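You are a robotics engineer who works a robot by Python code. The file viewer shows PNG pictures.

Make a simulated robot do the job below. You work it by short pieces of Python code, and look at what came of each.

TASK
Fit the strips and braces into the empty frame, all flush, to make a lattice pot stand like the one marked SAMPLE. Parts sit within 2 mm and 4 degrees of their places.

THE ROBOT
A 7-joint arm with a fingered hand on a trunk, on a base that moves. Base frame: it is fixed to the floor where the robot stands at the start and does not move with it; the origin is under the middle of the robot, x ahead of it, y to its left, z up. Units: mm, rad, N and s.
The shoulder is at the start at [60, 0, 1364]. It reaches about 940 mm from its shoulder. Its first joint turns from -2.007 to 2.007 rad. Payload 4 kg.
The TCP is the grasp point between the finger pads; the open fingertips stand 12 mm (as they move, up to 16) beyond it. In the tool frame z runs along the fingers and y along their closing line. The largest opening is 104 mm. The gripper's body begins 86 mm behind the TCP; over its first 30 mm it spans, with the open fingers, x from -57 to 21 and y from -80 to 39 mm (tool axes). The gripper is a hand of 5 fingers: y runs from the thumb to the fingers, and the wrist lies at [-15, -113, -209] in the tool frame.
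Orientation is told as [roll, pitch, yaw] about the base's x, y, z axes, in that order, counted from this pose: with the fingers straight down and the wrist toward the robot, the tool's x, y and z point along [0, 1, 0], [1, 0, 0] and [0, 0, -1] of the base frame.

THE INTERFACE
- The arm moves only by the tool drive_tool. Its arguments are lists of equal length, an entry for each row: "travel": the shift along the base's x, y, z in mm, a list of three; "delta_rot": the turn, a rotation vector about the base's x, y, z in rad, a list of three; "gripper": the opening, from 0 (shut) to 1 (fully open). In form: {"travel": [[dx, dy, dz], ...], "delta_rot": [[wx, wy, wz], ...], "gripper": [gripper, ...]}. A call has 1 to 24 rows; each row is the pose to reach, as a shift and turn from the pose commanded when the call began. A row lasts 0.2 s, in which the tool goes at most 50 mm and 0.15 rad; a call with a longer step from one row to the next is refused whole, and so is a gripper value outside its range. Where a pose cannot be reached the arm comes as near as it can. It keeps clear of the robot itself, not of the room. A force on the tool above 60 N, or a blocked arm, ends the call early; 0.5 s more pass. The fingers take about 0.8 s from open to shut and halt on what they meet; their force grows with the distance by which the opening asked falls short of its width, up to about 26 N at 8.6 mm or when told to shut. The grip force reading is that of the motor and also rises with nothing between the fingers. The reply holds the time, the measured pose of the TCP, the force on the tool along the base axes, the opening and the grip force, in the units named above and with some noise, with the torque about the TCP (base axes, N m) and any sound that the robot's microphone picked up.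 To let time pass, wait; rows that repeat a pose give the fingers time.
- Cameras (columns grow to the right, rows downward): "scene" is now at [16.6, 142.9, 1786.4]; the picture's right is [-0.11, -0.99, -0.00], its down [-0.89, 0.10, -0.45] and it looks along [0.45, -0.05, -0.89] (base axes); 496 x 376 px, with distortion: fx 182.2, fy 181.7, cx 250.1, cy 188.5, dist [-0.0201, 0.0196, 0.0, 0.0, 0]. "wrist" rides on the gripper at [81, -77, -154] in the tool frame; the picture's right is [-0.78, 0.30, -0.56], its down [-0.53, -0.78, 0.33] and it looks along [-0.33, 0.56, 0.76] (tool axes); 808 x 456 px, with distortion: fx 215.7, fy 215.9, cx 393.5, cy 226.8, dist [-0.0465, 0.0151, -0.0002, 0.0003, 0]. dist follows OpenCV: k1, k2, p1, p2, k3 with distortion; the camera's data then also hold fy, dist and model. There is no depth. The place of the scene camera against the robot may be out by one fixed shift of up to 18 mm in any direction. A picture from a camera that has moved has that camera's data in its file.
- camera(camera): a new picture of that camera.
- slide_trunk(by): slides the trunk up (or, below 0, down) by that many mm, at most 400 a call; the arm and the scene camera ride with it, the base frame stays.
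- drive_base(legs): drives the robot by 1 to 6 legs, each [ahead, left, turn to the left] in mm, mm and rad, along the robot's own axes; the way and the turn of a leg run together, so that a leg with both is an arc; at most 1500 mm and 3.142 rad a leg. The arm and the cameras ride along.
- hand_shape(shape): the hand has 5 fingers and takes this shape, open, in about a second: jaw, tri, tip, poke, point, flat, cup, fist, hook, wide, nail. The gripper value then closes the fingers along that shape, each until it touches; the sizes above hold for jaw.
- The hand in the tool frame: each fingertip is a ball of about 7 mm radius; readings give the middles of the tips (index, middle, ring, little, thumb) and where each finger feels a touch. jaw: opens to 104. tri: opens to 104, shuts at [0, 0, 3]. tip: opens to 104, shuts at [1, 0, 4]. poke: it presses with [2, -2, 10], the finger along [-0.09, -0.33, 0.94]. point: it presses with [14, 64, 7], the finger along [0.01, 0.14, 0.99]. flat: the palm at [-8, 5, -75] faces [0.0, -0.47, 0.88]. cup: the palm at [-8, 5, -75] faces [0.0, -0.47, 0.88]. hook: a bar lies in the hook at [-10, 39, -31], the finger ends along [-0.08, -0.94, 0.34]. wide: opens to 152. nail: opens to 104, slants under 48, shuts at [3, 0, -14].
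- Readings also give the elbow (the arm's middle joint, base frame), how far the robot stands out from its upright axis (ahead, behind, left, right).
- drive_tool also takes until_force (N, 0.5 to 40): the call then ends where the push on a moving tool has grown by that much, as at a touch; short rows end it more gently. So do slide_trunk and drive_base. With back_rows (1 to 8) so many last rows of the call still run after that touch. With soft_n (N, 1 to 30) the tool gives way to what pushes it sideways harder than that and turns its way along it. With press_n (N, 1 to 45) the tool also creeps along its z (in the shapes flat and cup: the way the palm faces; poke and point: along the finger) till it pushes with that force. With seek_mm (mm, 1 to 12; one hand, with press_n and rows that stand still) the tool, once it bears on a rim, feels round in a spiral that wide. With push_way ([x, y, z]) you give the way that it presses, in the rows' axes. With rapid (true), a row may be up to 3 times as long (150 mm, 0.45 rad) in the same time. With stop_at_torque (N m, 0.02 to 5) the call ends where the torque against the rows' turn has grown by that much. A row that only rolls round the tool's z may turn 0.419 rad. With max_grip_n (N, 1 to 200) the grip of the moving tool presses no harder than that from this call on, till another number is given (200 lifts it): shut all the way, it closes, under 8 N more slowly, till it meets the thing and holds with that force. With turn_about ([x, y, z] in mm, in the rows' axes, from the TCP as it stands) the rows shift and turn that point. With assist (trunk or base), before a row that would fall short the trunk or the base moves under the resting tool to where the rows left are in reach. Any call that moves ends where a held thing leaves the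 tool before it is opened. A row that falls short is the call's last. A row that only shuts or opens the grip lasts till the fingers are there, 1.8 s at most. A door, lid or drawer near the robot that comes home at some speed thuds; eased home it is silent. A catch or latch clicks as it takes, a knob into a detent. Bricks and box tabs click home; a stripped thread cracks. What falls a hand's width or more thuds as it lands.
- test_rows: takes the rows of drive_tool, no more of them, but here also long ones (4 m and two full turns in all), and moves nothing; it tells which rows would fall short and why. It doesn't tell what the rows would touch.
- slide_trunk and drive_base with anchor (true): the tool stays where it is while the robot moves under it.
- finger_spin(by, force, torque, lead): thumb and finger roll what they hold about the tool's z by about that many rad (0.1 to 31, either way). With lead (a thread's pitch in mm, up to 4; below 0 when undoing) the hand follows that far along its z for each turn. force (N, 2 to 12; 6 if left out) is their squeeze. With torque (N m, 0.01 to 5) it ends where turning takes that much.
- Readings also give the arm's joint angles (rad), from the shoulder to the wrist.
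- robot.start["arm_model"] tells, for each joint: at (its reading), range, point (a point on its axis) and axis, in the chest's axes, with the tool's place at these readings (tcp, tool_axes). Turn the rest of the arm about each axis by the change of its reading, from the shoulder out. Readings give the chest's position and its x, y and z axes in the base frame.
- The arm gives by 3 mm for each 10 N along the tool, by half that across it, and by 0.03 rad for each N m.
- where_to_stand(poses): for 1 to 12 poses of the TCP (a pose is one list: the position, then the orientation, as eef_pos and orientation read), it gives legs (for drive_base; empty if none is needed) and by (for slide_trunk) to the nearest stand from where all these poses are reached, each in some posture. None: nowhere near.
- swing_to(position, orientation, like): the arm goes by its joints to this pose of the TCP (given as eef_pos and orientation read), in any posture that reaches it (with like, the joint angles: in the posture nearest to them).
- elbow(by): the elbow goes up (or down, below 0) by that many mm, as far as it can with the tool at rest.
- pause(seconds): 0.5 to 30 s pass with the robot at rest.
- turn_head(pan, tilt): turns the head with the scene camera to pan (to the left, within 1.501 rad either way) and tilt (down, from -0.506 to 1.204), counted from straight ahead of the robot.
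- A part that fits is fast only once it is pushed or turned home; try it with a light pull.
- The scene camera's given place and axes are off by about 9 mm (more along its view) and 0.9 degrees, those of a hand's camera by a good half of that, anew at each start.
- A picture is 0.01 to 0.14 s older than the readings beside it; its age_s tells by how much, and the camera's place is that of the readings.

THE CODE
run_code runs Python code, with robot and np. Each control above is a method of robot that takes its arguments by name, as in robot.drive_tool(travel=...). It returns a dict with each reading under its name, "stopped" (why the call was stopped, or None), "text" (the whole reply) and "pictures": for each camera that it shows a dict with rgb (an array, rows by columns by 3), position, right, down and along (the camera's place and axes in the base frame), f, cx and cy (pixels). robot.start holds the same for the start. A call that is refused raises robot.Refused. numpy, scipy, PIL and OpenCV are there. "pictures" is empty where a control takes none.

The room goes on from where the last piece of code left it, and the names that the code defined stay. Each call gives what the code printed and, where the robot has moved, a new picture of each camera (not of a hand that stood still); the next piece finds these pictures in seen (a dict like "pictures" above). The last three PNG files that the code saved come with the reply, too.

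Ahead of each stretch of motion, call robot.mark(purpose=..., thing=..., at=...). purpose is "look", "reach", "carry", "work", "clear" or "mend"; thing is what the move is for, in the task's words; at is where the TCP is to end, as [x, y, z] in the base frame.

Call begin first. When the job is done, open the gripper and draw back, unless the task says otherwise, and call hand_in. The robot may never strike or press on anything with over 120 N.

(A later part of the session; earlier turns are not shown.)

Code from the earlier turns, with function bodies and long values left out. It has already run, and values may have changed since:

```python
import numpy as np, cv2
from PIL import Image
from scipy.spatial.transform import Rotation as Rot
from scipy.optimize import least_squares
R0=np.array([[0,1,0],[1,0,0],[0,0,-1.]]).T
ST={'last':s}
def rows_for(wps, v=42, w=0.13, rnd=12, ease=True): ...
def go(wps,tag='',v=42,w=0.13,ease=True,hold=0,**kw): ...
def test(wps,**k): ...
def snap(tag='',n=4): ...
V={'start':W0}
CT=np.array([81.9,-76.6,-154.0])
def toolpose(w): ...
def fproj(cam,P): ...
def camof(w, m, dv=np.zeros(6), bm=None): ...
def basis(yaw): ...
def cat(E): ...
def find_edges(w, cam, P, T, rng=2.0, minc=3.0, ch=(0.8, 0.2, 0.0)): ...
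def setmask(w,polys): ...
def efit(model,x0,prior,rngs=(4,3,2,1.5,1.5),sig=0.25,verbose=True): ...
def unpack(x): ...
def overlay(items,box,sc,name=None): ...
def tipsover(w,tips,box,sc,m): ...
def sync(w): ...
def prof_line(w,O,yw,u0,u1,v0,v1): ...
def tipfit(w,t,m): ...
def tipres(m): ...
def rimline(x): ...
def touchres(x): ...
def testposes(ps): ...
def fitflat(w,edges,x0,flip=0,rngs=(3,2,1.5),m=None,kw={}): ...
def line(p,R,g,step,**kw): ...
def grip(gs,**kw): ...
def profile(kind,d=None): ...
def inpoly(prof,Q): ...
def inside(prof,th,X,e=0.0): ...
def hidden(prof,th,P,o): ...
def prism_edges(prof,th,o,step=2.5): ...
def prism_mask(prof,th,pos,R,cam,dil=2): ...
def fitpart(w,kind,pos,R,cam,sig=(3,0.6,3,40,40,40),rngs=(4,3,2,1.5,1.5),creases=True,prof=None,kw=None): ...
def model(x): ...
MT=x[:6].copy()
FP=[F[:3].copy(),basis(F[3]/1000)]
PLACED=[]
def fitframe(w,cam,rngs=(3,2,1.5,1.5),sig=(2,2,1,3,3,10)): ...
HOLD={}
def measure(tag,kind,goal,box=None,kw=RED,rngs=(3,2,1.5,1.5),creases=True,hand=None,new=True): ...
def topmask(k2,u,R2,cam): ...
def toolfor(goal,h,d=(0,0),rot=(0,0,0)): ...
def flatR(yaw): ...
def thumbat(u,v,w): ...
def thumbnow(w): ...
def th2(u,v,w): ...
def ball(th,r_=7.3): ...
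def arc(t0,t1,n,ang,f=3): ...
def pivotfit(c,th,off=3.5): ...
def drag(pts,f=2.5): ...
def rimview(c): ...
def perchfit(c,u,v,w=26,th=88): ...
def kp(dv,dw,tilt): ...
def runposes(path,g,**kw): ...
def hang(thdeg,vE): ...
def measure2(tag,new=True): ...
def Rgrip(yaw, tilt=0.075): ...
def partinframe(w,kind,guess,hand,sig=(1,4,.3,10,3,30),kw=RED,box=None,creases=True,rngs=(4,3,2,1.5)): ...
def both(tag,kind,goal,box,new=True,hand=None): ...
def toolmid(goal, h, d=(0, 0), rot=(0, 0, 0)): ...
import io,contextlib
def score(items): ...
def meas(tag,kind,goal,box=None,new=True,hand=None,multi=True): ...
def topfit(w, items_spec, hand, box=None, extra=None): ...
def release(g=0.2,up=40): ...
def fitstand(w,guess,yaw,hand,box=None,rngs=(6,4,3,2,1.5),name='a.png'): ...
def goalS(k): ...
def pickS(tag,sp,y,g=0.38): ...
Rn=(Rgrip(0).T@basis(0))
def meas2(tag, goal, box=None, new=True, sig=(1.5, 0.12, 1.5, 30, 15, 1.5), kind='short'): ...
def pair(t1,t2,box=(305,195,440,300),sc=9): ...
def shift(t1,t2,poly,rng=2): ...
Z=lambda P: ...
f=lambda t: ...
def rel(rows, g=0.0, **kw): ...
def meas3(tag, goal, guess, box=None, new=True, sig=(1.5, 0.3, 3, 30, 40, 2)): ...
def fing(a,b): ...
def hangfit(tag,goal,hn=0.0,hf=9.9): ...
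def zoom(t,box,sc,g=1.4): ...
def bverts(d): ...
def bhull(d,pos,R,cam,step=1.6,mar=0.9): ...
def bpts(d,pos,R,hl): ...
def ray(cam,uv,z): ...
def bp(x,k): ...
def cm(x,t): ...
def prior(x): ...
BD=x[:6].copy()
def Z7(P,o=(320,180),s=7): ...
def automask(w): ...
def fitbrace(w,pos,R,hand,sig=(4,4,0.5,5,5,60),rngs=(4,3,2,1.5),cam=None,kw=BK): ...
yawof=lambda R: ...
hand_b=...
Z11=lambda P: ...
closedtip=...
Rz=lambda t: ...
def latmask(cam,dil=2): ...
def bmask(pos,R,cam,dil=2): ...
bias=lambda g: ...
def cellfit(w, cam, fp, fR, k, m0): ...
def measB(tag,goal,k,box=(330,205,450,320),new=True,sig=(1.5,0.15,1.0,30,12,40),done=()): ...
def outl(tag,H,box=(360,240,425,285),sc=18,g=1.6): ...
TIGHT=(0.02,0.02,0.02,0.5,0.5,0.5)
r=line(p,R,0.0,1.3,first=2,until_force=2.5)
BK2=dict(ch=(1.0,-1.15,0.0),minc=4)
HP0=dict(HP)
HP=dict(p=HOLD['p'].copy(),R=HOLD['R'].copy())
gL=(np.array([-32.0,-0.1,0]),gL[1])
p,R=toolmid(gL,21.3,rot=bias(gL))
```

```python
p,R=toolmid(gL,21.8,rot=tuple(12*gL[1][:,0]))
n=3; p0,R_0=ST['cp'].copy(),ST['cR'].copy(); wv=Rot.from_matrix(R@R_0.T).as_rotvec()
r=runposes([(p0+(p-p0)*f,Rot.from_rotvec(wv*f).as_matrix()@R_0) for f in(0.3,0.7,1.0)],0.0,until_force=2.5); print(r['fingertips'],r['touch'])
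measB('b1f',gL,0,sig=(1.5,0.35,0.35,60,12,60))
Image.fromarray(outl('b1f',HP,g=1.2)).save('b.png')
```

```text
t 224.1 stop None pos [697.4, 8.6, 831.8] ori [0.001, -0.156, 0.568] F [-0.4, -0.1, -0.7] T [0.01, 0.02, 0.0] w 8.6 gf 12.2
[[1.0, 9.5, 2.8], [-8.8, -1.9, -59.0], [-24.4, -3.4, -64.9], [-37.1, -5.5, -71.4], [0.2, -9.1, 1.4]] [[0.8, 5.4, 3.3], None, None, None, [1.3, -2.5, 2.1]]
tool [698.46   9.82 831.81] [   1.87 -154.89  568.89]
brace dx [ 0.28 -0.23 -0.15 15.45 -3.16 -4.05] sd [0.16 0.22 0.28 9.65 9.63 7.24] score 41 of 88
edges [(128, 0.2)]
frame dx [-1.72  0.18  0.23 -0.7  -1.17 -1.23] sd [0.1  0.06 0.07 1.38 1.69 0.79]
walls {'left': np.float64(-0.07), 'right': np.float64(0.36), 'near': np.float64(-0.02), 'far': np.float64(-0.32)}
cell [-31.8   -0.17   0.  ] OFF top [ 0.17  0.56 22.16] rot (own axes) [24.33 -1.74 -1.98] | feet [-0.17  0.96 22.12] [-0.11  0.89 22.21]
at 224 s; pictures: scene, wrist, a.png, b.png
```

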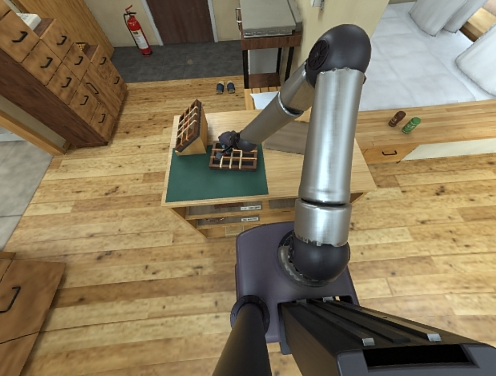

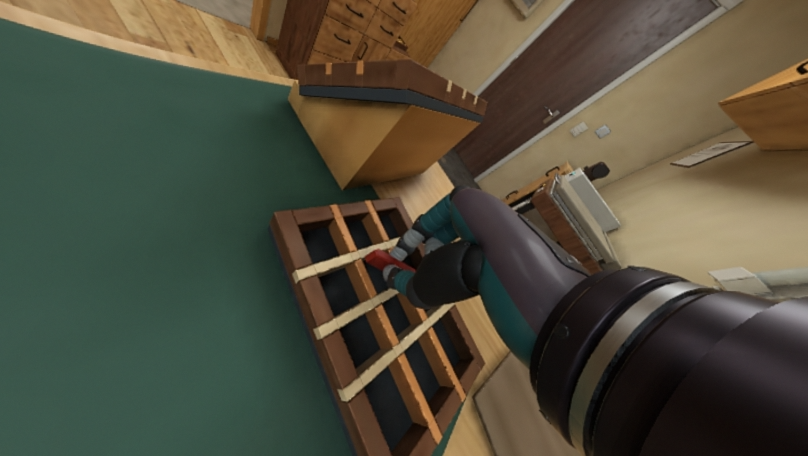

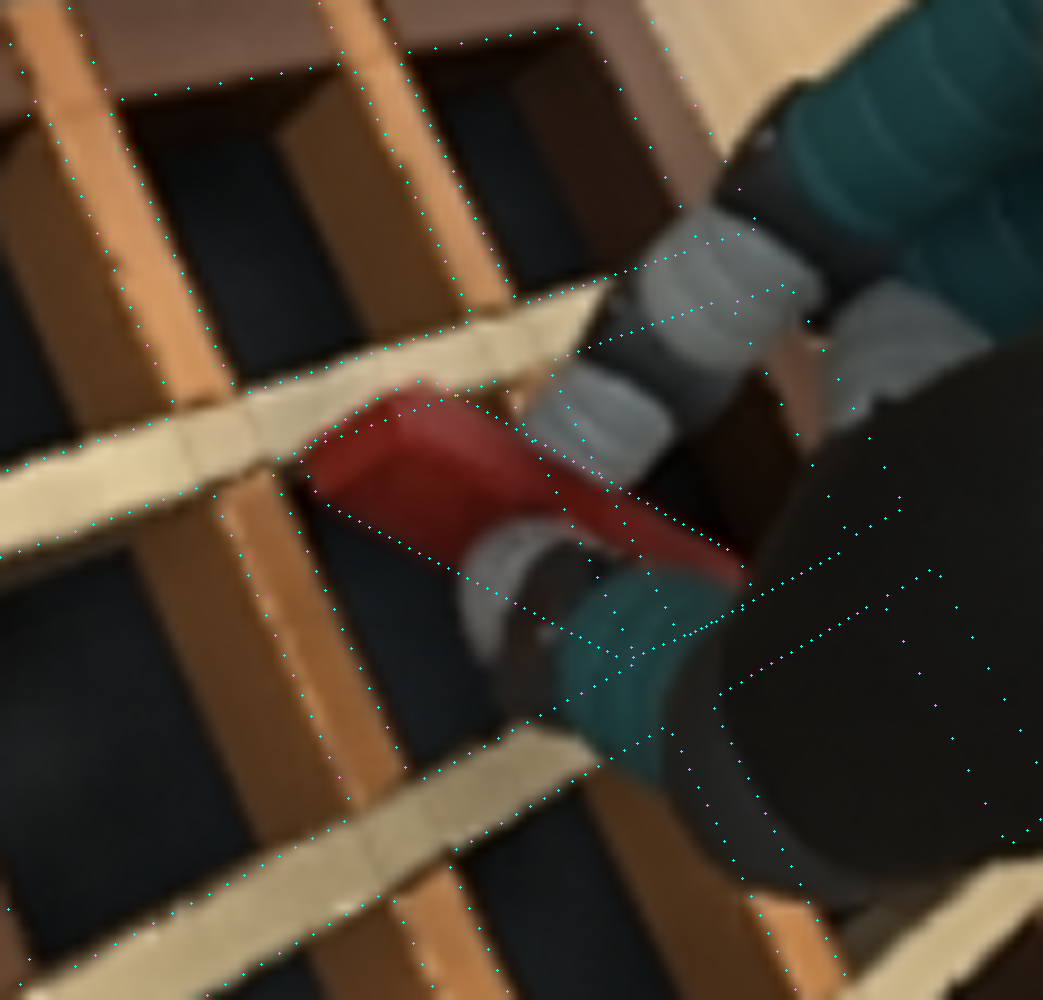

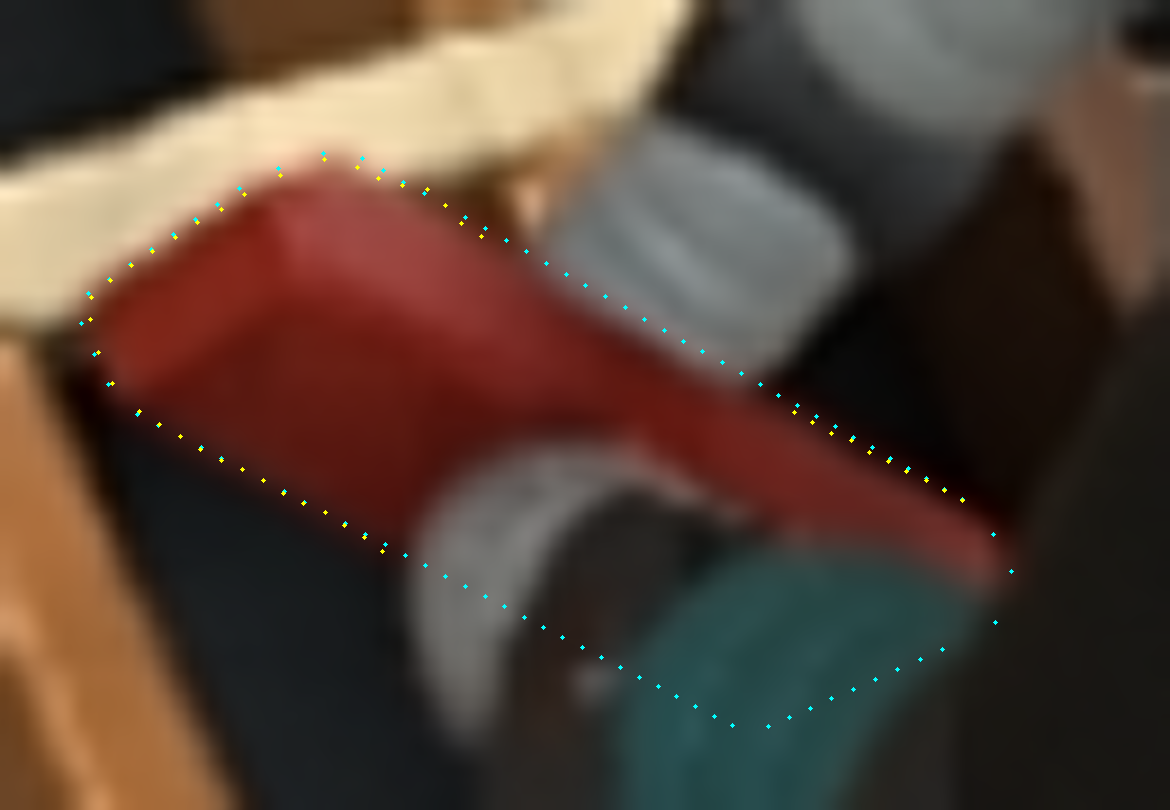

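```python
HP=dict(p=HOLD['p'].copy(),R=HOLD['R'].copy())
path=[toolmid(gL,h,rot=tuple(20*gL[1][:,0])) for h in(21.8,21,20,19,18,16.5,15,13,11,9,7.5,6.5)]
print(path[0][0]-ST['cp'])
r=runposes(path,0.0,until_force=2.5); print(r['fingertips'],r['touch'])
measB('b1g',gL,0,sig=(1.5,0.35,0.6,60,40,60))
Image.fromarray(outl('b1g',HP,g=1.2)).save('b.png')
```

```text
[-0.6   0.32 -0.35]
t 226.2 stop stopped in row 8: the force on the tool changed by as much as was asked; the commanded pose now lies on the row's line, as far along as the tool got pos [696.3, 10.8, 825.8] ori [0.001, -0.154, 0.57] F [2.2, -2.7, 1.2] T [0.03, 0.01, 0.01] w 8.7 gf 12.4
[[1.0, 9.5, 2.8], [-8.8, -1.9, -59.0], [-24.4, -3.4, -64.9], [-37.1, -5.5, -71.4], [-0.1, -8.1, 2.8]] [[1.1, 5.0, 3.3], None, None, None, [0.2, -3.0, 1.8]]
tool [696.84   8.79 826.28] [   1.29 -155.15  569.12]
brace dx [ 0.76  0.01  0.2   8.9  40.51  6.37] sd [ 0.18  0.28  0.38 10.14 14.58  9.3 ] score 38 of 87
edges [(121, 0.2)]
frame dx [ 0.74 -0.29  0.15 -1.15 -1.19 -0.08] sd [0.11 0.07 0.07 1.54 1.77 0.85]
walls {'left': np.float64(-0.43), 'right': np.float64(0.06), 'near': np.float64(-0.43), 'far': np.float64(-0.1)}
cell [-32.13  -0.27   0.  ] OFF top [-0.16  0.27 16.92] rot (own axes) [33.84 37.77  3.9 ] | feet [-1.05  0.15 17.87] [-1.23  0.28 16.02]
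at 226 s; pictures: scene, wrist, a.png, b.png
```

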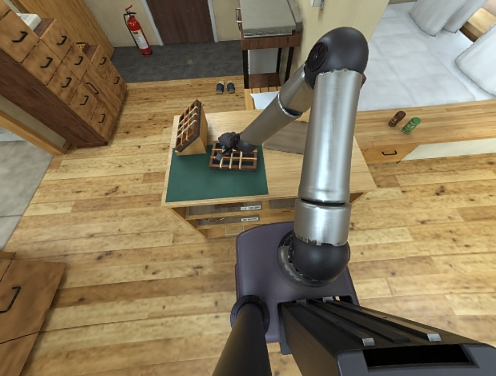

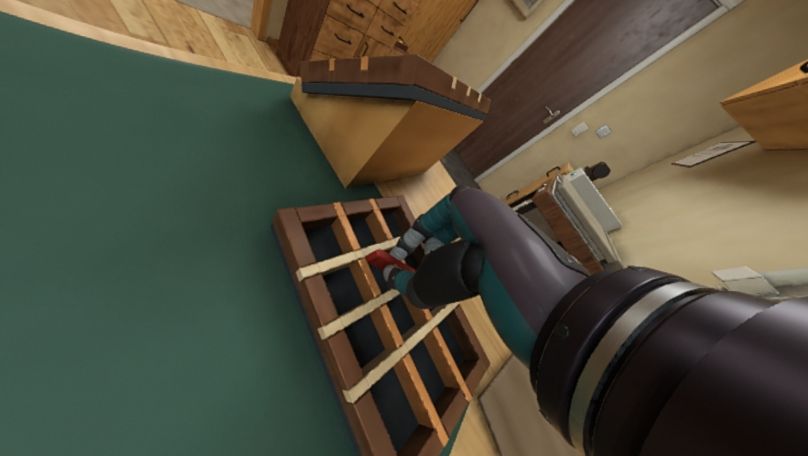

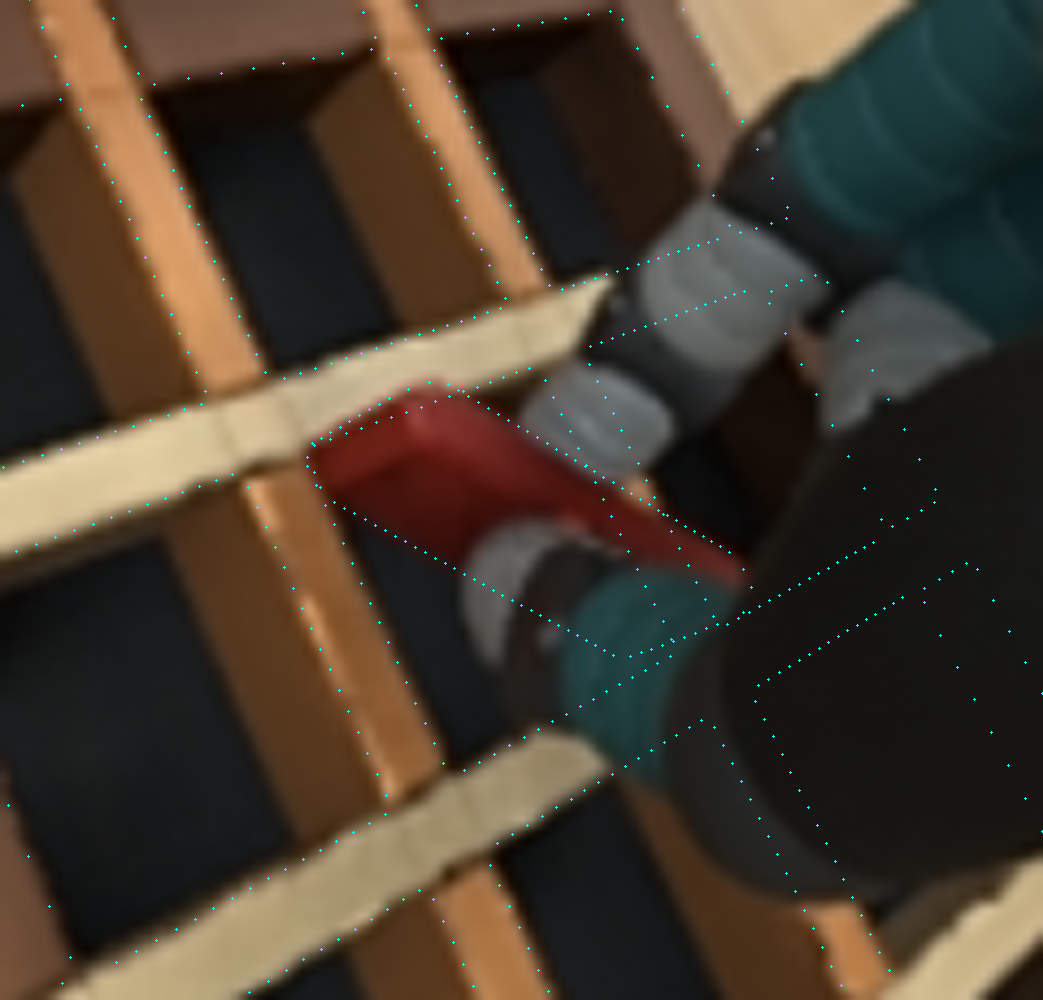

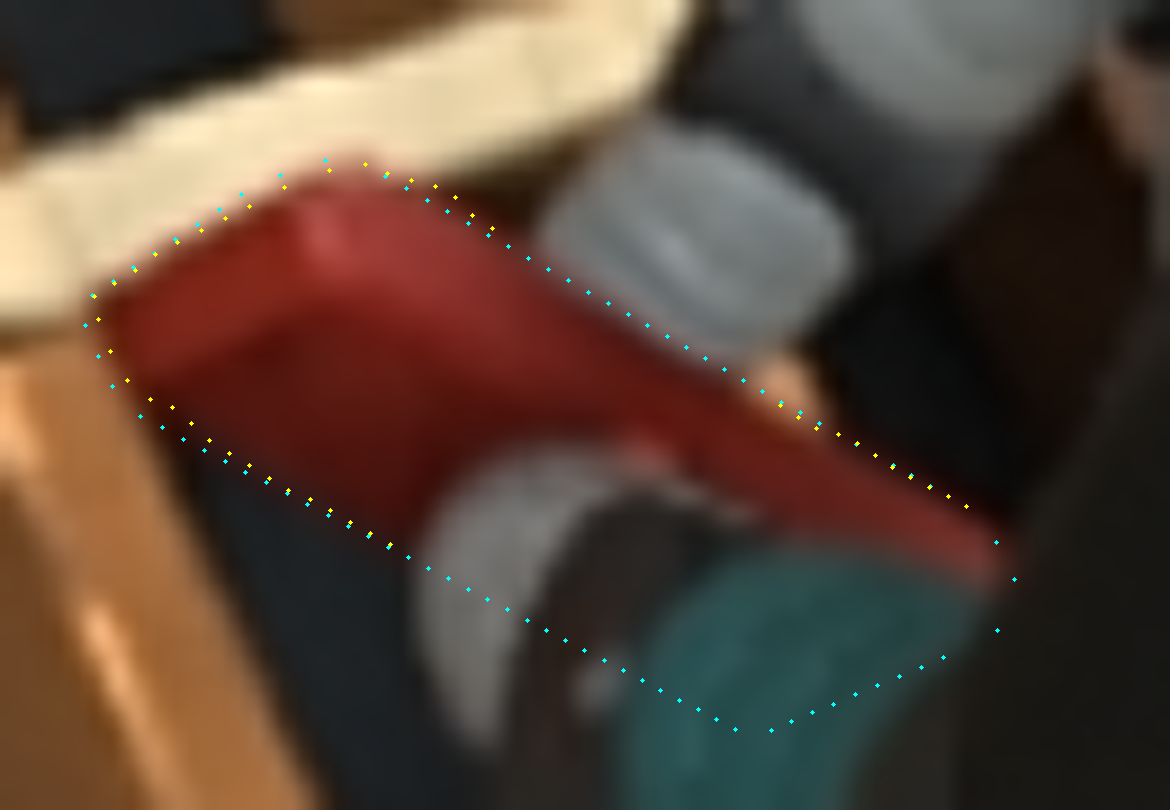

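```python
r=rel([(0.7,0.6,0,0),(1.2,1.0,-0.5,0),(1.2,1.0,-1.8,0),(1.2,1.0,-3.3,0),(1.2,1.0,-5,0),(1.2,1.0,-7,0),(1.2,1.0,-9,0),(1.2,1.0,-10,0)],until_force=6); print(r['fingertips'],r['touch'])
HP=dict(p=HOLD['p'].copy(),R=HOLD['R'].copy())
measB('b1h',gL,0,sig=(1.5,0.35,0.8,60,60,60))
```

```text
t 228.2 stop None pos [696.7, 8.9, 817.4] ori [0.001, -0.156, 0.57] F [1.5, 1.0, 0.6] T [-0.02, -0.03, 0.0] w 8.7 gf 11.8
[[1.0, 9.5, 2.8], [-8.8, -1.9, -59.0], [-24.4, -3.4, -64.9], [-37.1, -5.5, -71.4], [-0.1, -8.1, 2.8]] [[0.6, 5.6, 3.2], None, None, None, [0.4, -2.9, 2.0]]
tool [696.58   8.41 816.6 ] [   1.27 -156.32  569.34]
brace dx [ -0.99  -0.04  -0.3   44.99  -9.09 -23.82] sd [ 0.25  0.3   0.41 13.33 20.33 12.85] score 26 of 88
edges [(119, 0.2)]
frame dx [-0.39 -0.56 -0.28 -2.1   1.18 -0.61] sd [0.11 0.06 0.06 1.52 1.79 0.89]
walls {'left': np.float64(-0.46), 'right': np.float64(0.27), 'near': np.float64(-0.43), 'far': np.float64(-0.06)}
cell [-32.03  -0.25   0.  ] OFF top [ 0.59 -0.42  7.34] rot (own axes) [ 78.57  26.77 -20.08] | feet [-1.16  0.64  8.08] [-0.52 -0.04  6.73]
at 228 s; pictures: scene, wrist, a.png
```

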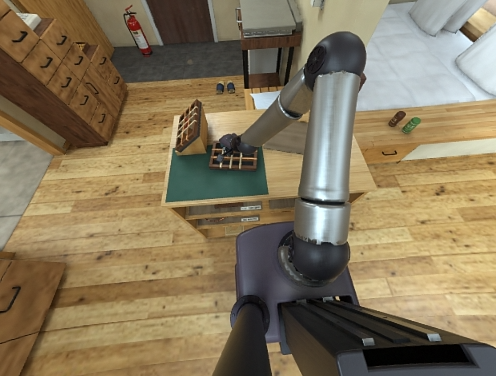

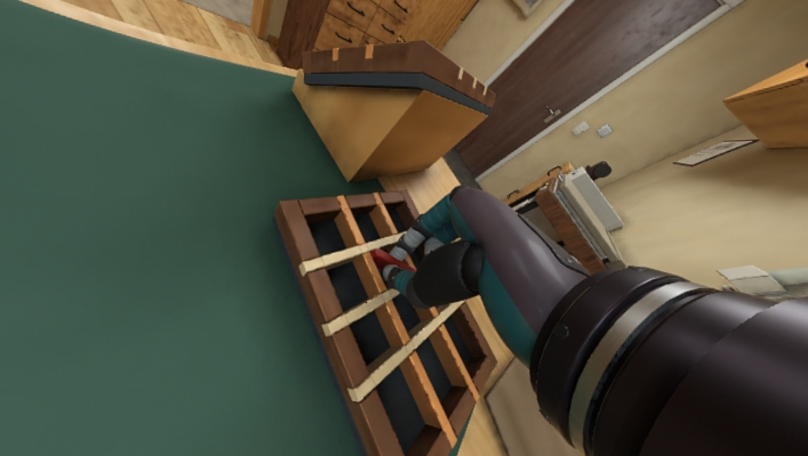

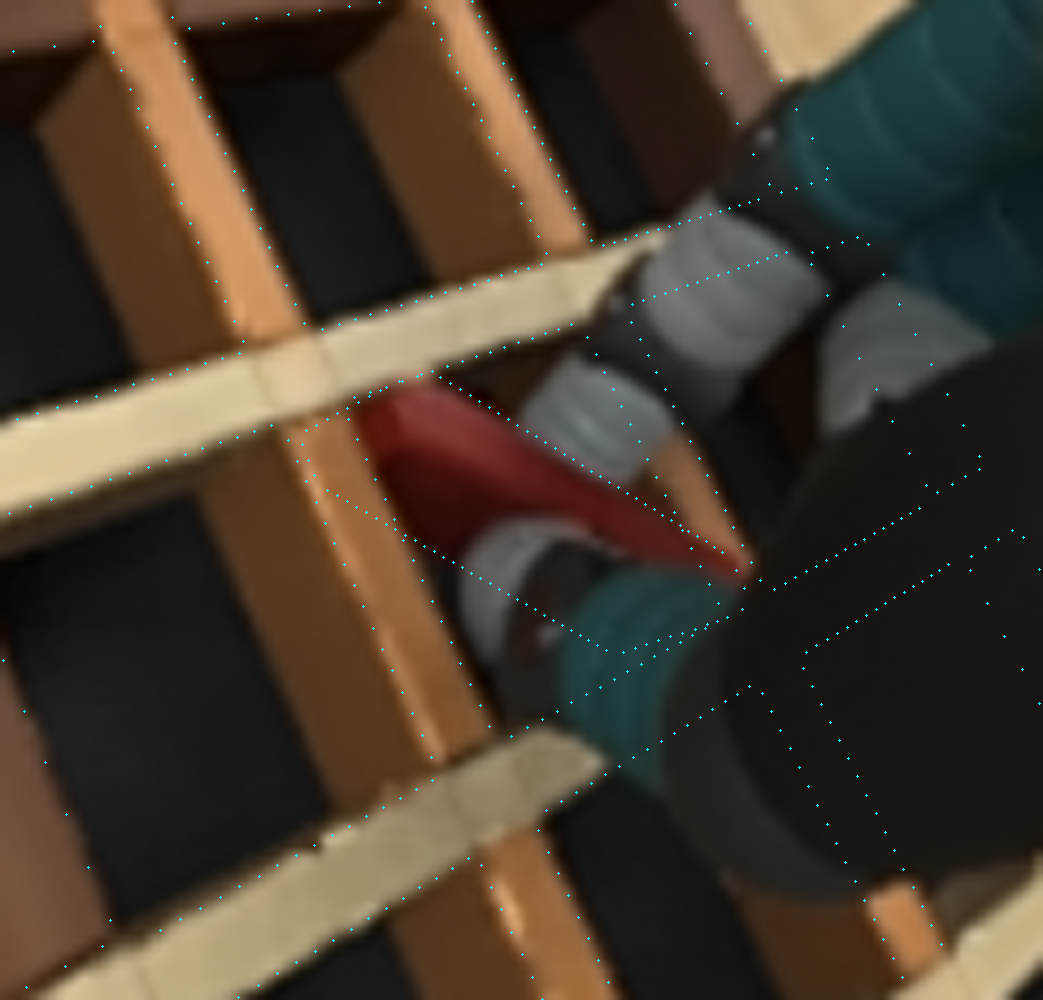

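```python
r=rel([(0.1,0.4,-1.2,0),(0.1,0.6,-2.4,0)],until_force=3)
robot.mark(purpose='clear',thing='first brace',at=[float(v) for v in ST['cp']+[0,0,35]])
dz=[0.3,0.6,0.8,3,8,15,25,35]; gs=[0.05,0.11,0.135,0.135,0.135,0.135,0.15,0.18]
r=runposes([(ST['cp']+[0,0,z],ST['cR']) for z in dz],gs); print(r['fingertips'],r.get('touch'))
c=snap('relB1'); sync(c)
Image.fromarray(zoom('relB1',(320,205,440,320),9,1.2)).save('a.png')
```

```text
t 229.1 stop None pos [697.7, 8.2, 813.9] ori [0.001, -0.154, 0.57] F [-0.3, -0.5, -0.1] T [0.0, -0.01, -0.02] w 9.0 gf 12.1
t 231.6 stop None pos [697.2, 7.6, 848.4] ori [0.001, -0.154, 0.57] F [0.1, -0.5, 0.6] T [0.01, -0.01, -0.03] w 19.2 gf 0.1
[[0.6, 16.4, 4.1], [-8.6, -3.5, -49.7], [-24.6, -5.2, -57.2], [-36.1, -8.7, -64.0], [0.2, -17.1, 3.3]] None
tool [697.59   6.78 846.59] [   1.2  -157.19  569.5 ]
at 232 s; pictures: scene, wrist, a.png
```

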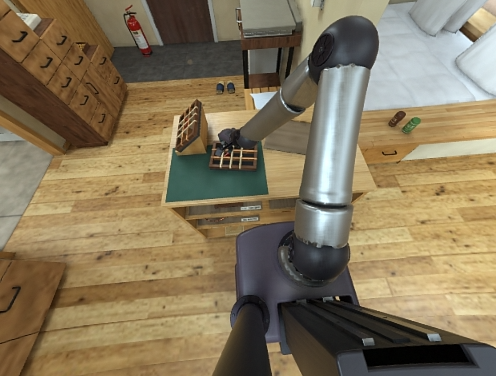

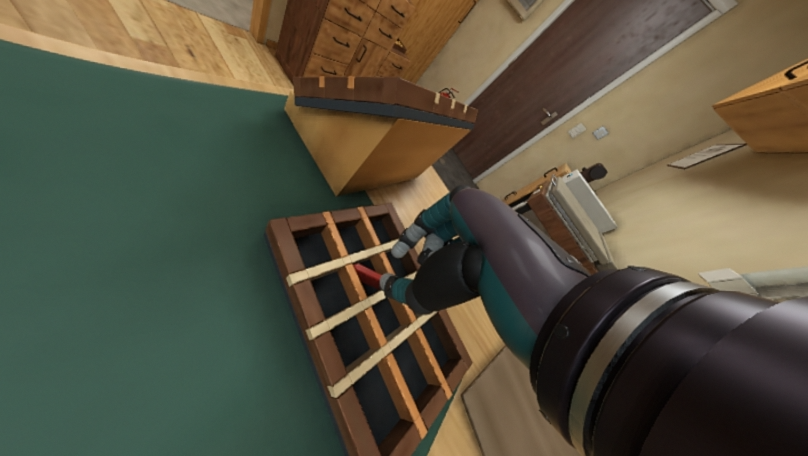

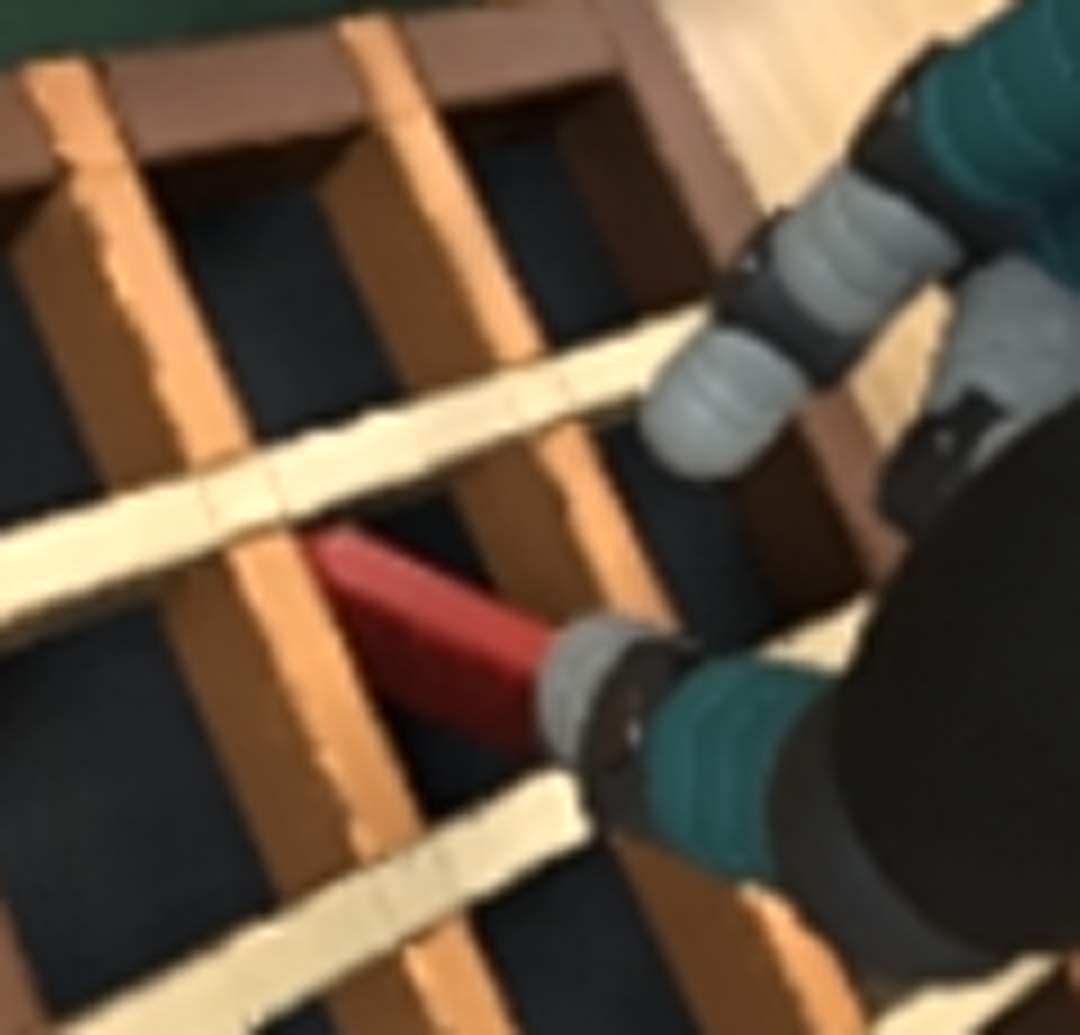

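```python
def seatB(tag,g,hand,box=None,name='a.png'):
    w=V[tag]; cam=camof(w,MT); setmask(w,hand); m0=w['mask'].copy()
    w['mask']=m0|latmask(cam)|bmask(FP[0]+FP[1]@g[0],FP[1]@g[1],cam); fp,fR,it2=fitframe(w,cam)
    m=m0.copy()
    for k2,u,R2 in PLACED:
        pr,th=profile(k2); L=pr[:,0].max(); m|=prism_mask(np.array([(-L,0),(-L,-.5),(L,-.5),(L,0)]),th,fp+fR@u,fR@R2,cam,1)
    w['mask']=m
    pos,R,it=fitbrace(w,fp+fR@g[0],fR@g[1],None,sig=(0.5,0.4,3,30,20,15),rngs=(2.5,1.5,1.2),kw=BK2)
    print('seat',fR.T@(pos-fp)-g[0],1000*Rot.from_matrix(g[1].T@fR.T@R).as_rotvec())
    if box:
        P,T=bpts(BD,fp+fR@g[0],fR@g[1],bhull(BD,fp+fR@g[0],fR@g[1],cam,step=1.2))
        overlay([(w,cam,P,T,{})]+it2,box,min(1300/(box[2]-box[0]),1000/(box[3]-box[1])),name)
Z9=lambda P:Z7(P,(320,205),9)
hand_rel=[Z9([(525,680),(560,620),(620,600),(700,640),(830,670),(870,560),(870,450),(700,490),(630,430),(700,310),(900,40),(3000,-300),(3000,3000),(800,1000),(560,810)])]
seatB('relB1',gL,hand_rel,(335,245,400,305))
```

```text
edges [(130, 0.18)]
frame dx [ 0.15 -0.38 -0.79 -1.12 -0.89 -0.23] sd [0.1  0.06 0.07 1.34 1.76 0.76]
brace dx [ 0.41 -0.12 -0.18 15.23 -1.74 -5.5 ] sd [ 0.34  0.37  0.62  9.96 16.35  9.47] score 33 of 76
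seat [ 0.37  0.2  -0.18] [15.23 -1.74 -5.5 ]
at 232 s; pictures: a.png
```

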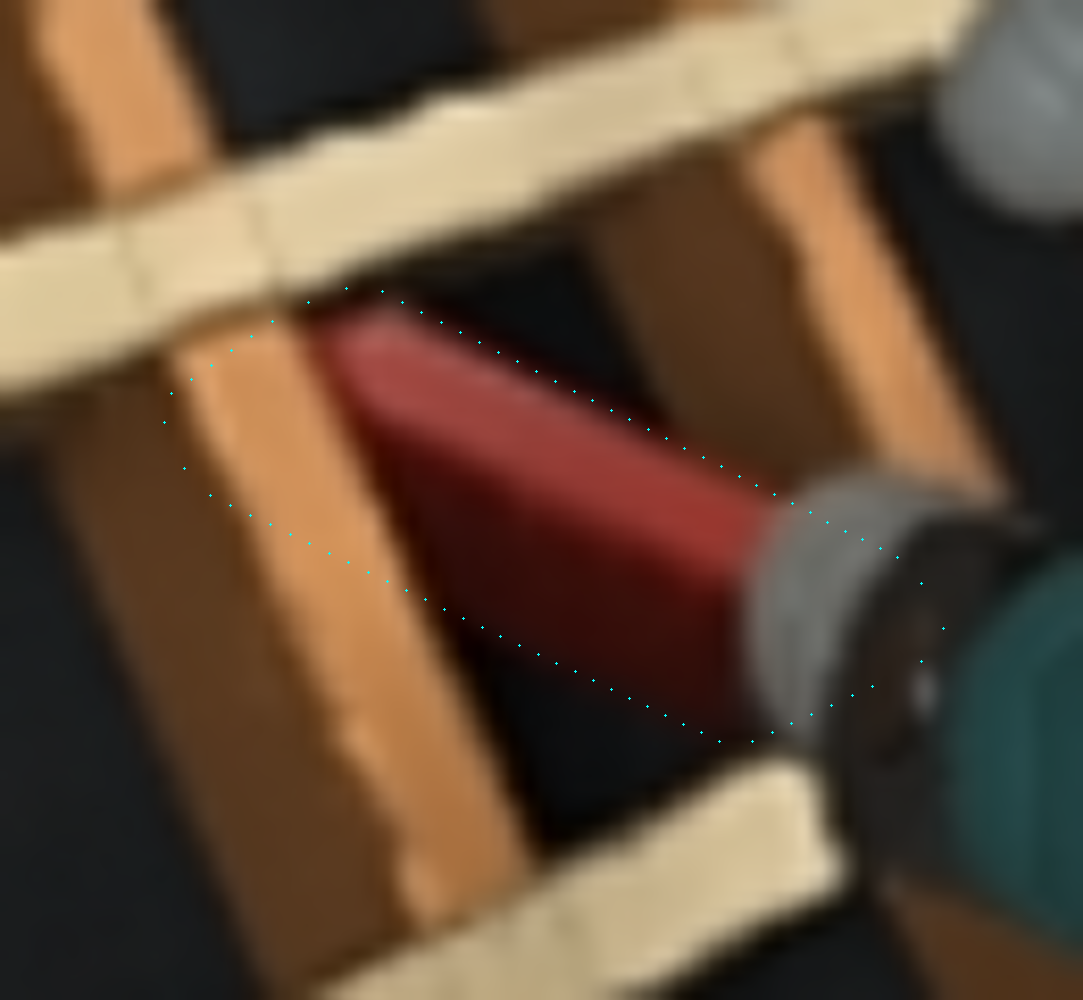

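```python
b0=np.array([698.6,-486.1,806.6]); yb=-0.313
hov=b0+[0,0,24]
wps=[(np.array([697,-70,872.]),Rgrip(0.42),0.22),(hov+[0,45,30],Rgrip(yb),0.22),(hov+[0,0,10],Rgrip(yb),0.22,20),(hov,Rgrip(yb),0.22,8)]
print(len(rows_for(wps,45,0.14)['travel'])); t=test(wps,v=45,w=0.14)
if 'every row' in t['text']:
    robot.mark(purpose='reach',thing='second brace',at=[float(v) for v in b0-[0,0,2]])
    r=go(wps,v=45,w=0.14)
    c=snap('b0a'); sync(c)
    pb,Rb,it=fitbrace(c,b0,basis(yb),hand_b,sig=(4,4,0.4,5,5,30)); a,b=toolpose(c); print(pb,yawof(Rb),'in tool',b.T@(pb-a))
    overlay(it,(340,215,435,305),11,'a.png')
```

```text
16
every row is in reach
fingertips at the last pose, as now bent (base frame): [[714.0, -489.0, 830.0], [690.0, -490.0, 882.0], [681.0, -505.0, 889.0], [675.0, -515.0, 896.0], [682.0, -479.0, 828.0]]
t 235.7 stop None pos [698.9, -486.2, 832.6] ori [0.001, -0.068, -0.314] F [0.2, -0.2, -0.2] T [0.0, 0.03, 0.02] w 23.5 gf 0.1
tool [ 698.66 -485.6   832.95] [   1.48  -68.06 -313.66]
brace dx [-0.31 -0.01 -0.25  5.92 -1.13 -5.12] sd [0.16 0.21 0.38 4.03 4.81 5.12] score 52 of 81
[ 698.68 -485.8   806.35] -0.3181203954730068 in tool [-0.22 -1.73 26.54]
at 236 s; pictures: scene, wrist, a.png
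```

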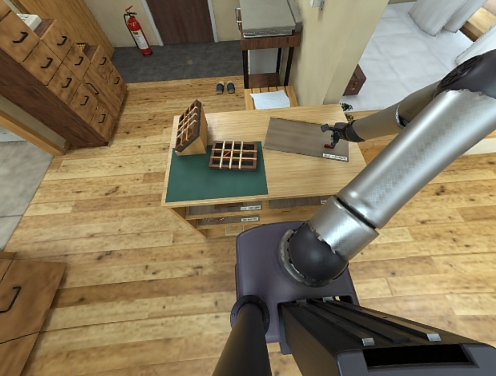

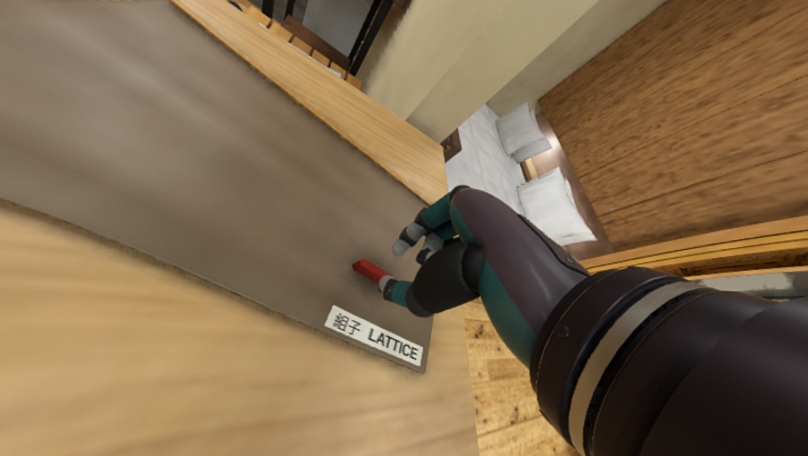

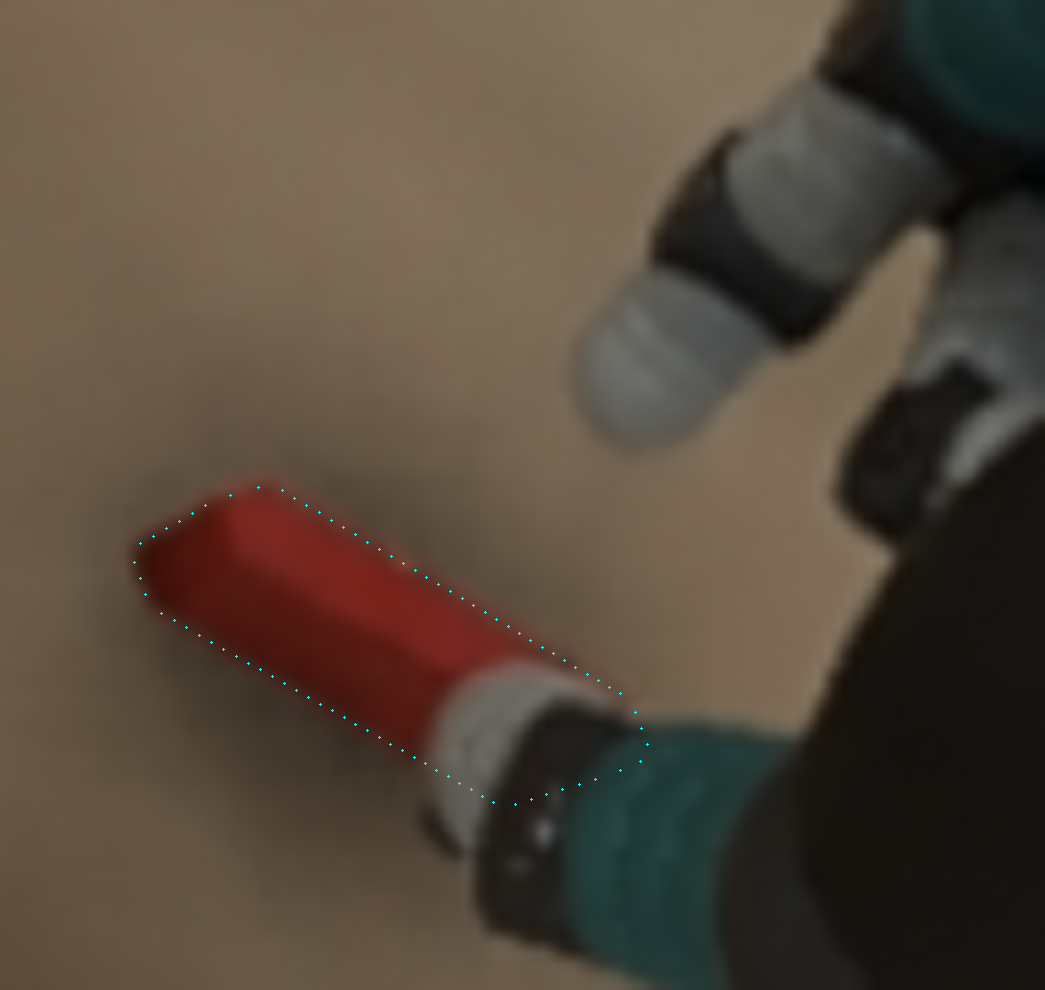

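```python
yb=-0.316
gp=np.r_[pb[:2],804.8]+basis(yb)@[0.5,-0.8,0]
r=line(gp,Rgrip(yb),0.22,3.2,first=3,until_force=2.5)
c=snap('b0b'); sync(c); print('wanted',gp,r.get('touch'))
pb,Rb,it=fitbrace(c,pb,basis(yb),hand_b,rngs=(3,2,1.5),sig=(4,4,0.3,5,5,30)); a,b=toolpose(c); tt=b.T@(pb-a); print(pb,yawof(Rb),'in tool',tt)
if not r['stopped'] and abs(tt[0]-0.6)<2.5 and abs(tt[1]-0.9)<2.5 and abs(tt[2]+1.7)<2.2:
    d=b@(tt-[0.6,0.9,-1.7]); d=np.where(np.abs(d)>0.5,d*0.6,0); print('trim',d)
    r=runposes([(ST['cp']+d,ST['cR'])]*4,[0.17,0.125,0.08,0.0],max_grip_n=12); print(r.get('touch'),r['fingertips'])
    c=snap('b0c'); sync(c); a,b=toolpose(c); res=[]
    for dy in(0,1.5):
      for yz in(-50,0,50):
        with contextlib.redirect_stdout(io.StringIO()):
            q=fitbrace(c,pb+Rb@[0,dy,0],Rb@Rz(yz/1000),closedtip,rngs=(3,2,1.5),sig=(2,2,0.25,50,4,80))
        res.append((score(q[2]),)+q)
    s,pbh,Rbh,it=max(res,key=lambda t:t[0])
    HOLD.update(p=b.T@(pbh-a),R=b.T@Rbh); HP=dict(p=HOLD['p'].copy(),R=HOLD['R'].copy())
    print(s,'in hand',HOLD['p'],1000*Rot.from_matrix(Rn.T@HOLD['R']).as_rotvec())
overlay(it,(345,205,440,300),11,'a.png')
```

```text
t 238.0 stop None pos [698.0, -485.3, 803.1] ori [0.004, -0.075, -0.314] F [0.4, -0.4, -0.4] T [-0.02, -0.01, -0.02] w 23.5 gf 0.2
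tool [ 697.72 -484.05  803.42] [   3.08  -75.03 -314.73]
wanted [ 697.77 -486.03  804.8 ] None
brace dx [ -0.31  -0.23  -0.26   7.31  -2.15 -12.66] sd [0.14 0.19 0.29 4.06 4.73 4.23] score 59 of 90
[ 698.56 -485.43  806.09] -0.328672686716333 in tool [-1.05  1.42 -2.57]
trim [ 0.   -1.03  0.54]
t 239.9 stop None pos [697.9, -485.8, 803.2] ori [0.004, -0.075, -0.314] F [-0.2, 0.0, -0.5] T [0.0, 0.02, 0.0] w 10.8 gf 12.2
[[0.7, 4.8, 3.5], None, None, None, [0.3, -2.9, 2.0]] [[2.2, 8.4, 2.1], [-7.8, -3.2, -55.9], [-25.6, -5.6, -64.8], [-35.9, -5.9, -69.2], [0.1, -9.4, 2.4]]
tool [ 697.5  -484.6   803.55] [   3.03  -75.31 -315.28]
38.26204569538982 in hand [-0.41  2.33 -2.36] [-0.67 -7.24 74.29]
at 240 s; pictures: scene, wrist, a.png
```

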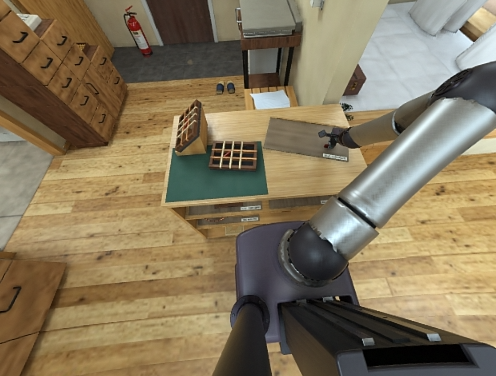

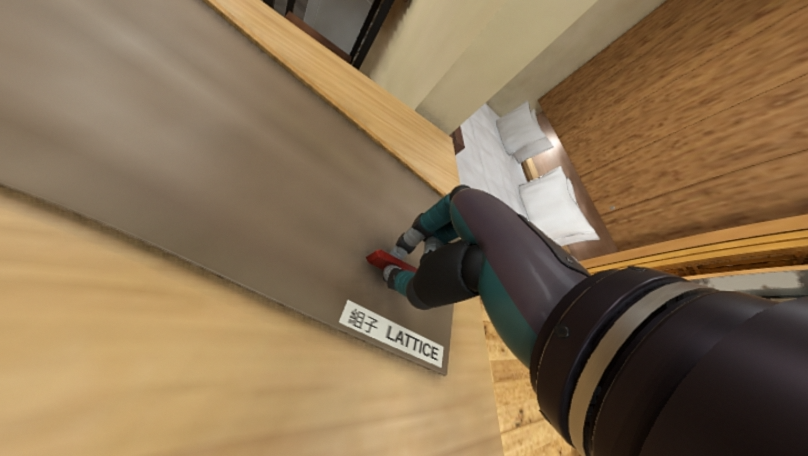

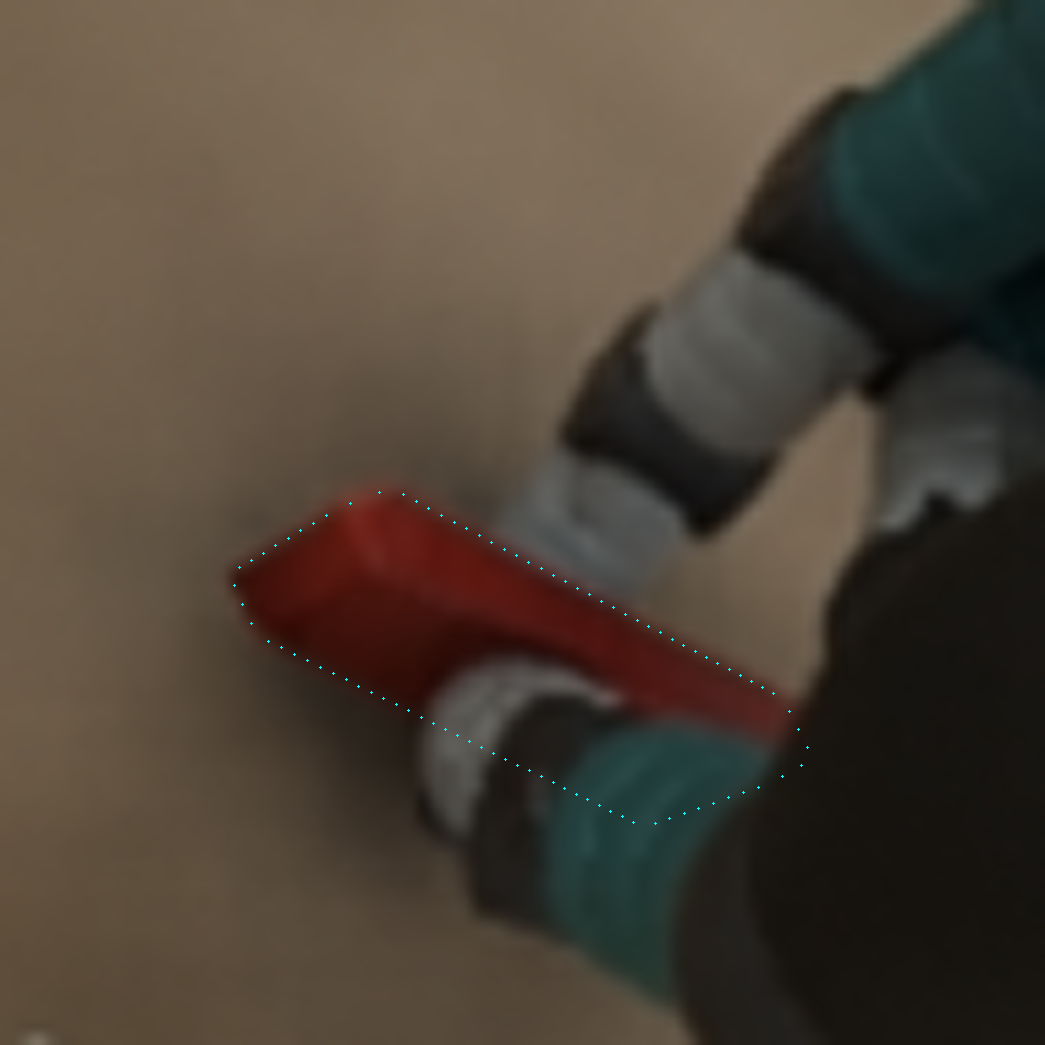

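```python
def tri3(obs):
    f=least_squares(lambda X:np.concatenate([fproj(camof(V[t],MT),X[None])[0]-uv for t,uv in obs]),np.array([750,120,930.])); return f.x,np.abs(f.fun).max()
Image.fromarray(np.vstack([zoom('b1d',(280,40,520,200),4,1.2),zoom('s3d',(400,90,640,250),4,1.2)])).save('a.png')
gR=(np.array([11.8,-0.1,0]),Rz(-np.pi/4)); gR2=(gR[0],Rz(3*np.pi/4))
HOLD['f']=(FP[0]+FP[1]@[-0.5,0,0.2],FP[1])
for g in(gR,gR2):
    pT,RT=toolmid(g,26,rot=bias(g)); pE=toolmid(g,4,rot=bias(g))[0]
    print(pT,'camera',pE+RT@CT,'wrist',pE+RT@[-15,-113,-209])
    yw=Rot.from_matrix(RT@R0.T).as_euler('xyz')[2]
    t=testposes([(ST['cp']+[0,0,32],ST['cR']),(np.array([690,-260,872.]),Rgrip((yw+yb)/2)),(pT+[0,0,18],RT),(pE,RT)])
```

```text
[691.13 -30.2  835.06] camera [712.18  89.47 959.78] wrist [ 607.54   73.81 1010.22]
every row is in reach
fingertips at the last pose, as now bent (base frame): [[698.0, -38.0, 812.0], [679.0, -28.0, 870.0], [663.0, -34.0, 877.0], [653.0, -38.0, 882.0], [686.0, -24.0, 812.0]]
[692.82 -34.55 835.06] camera [ 671.76 -154.23  959.78] wrist [ 776.41 -138.56 1010.22]
every row is in reach
fingertips at the last pose, as now bent (base frame): [[686.0, -29.0, 812.0], [704.0, -38.0, 870.0], [721.0, -33.0, 877.0], [731.0, -28.0, 882.0], [697.0, -43.0, 812.0]]
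at 240 s; pictures: scene, wrist, a.png
```

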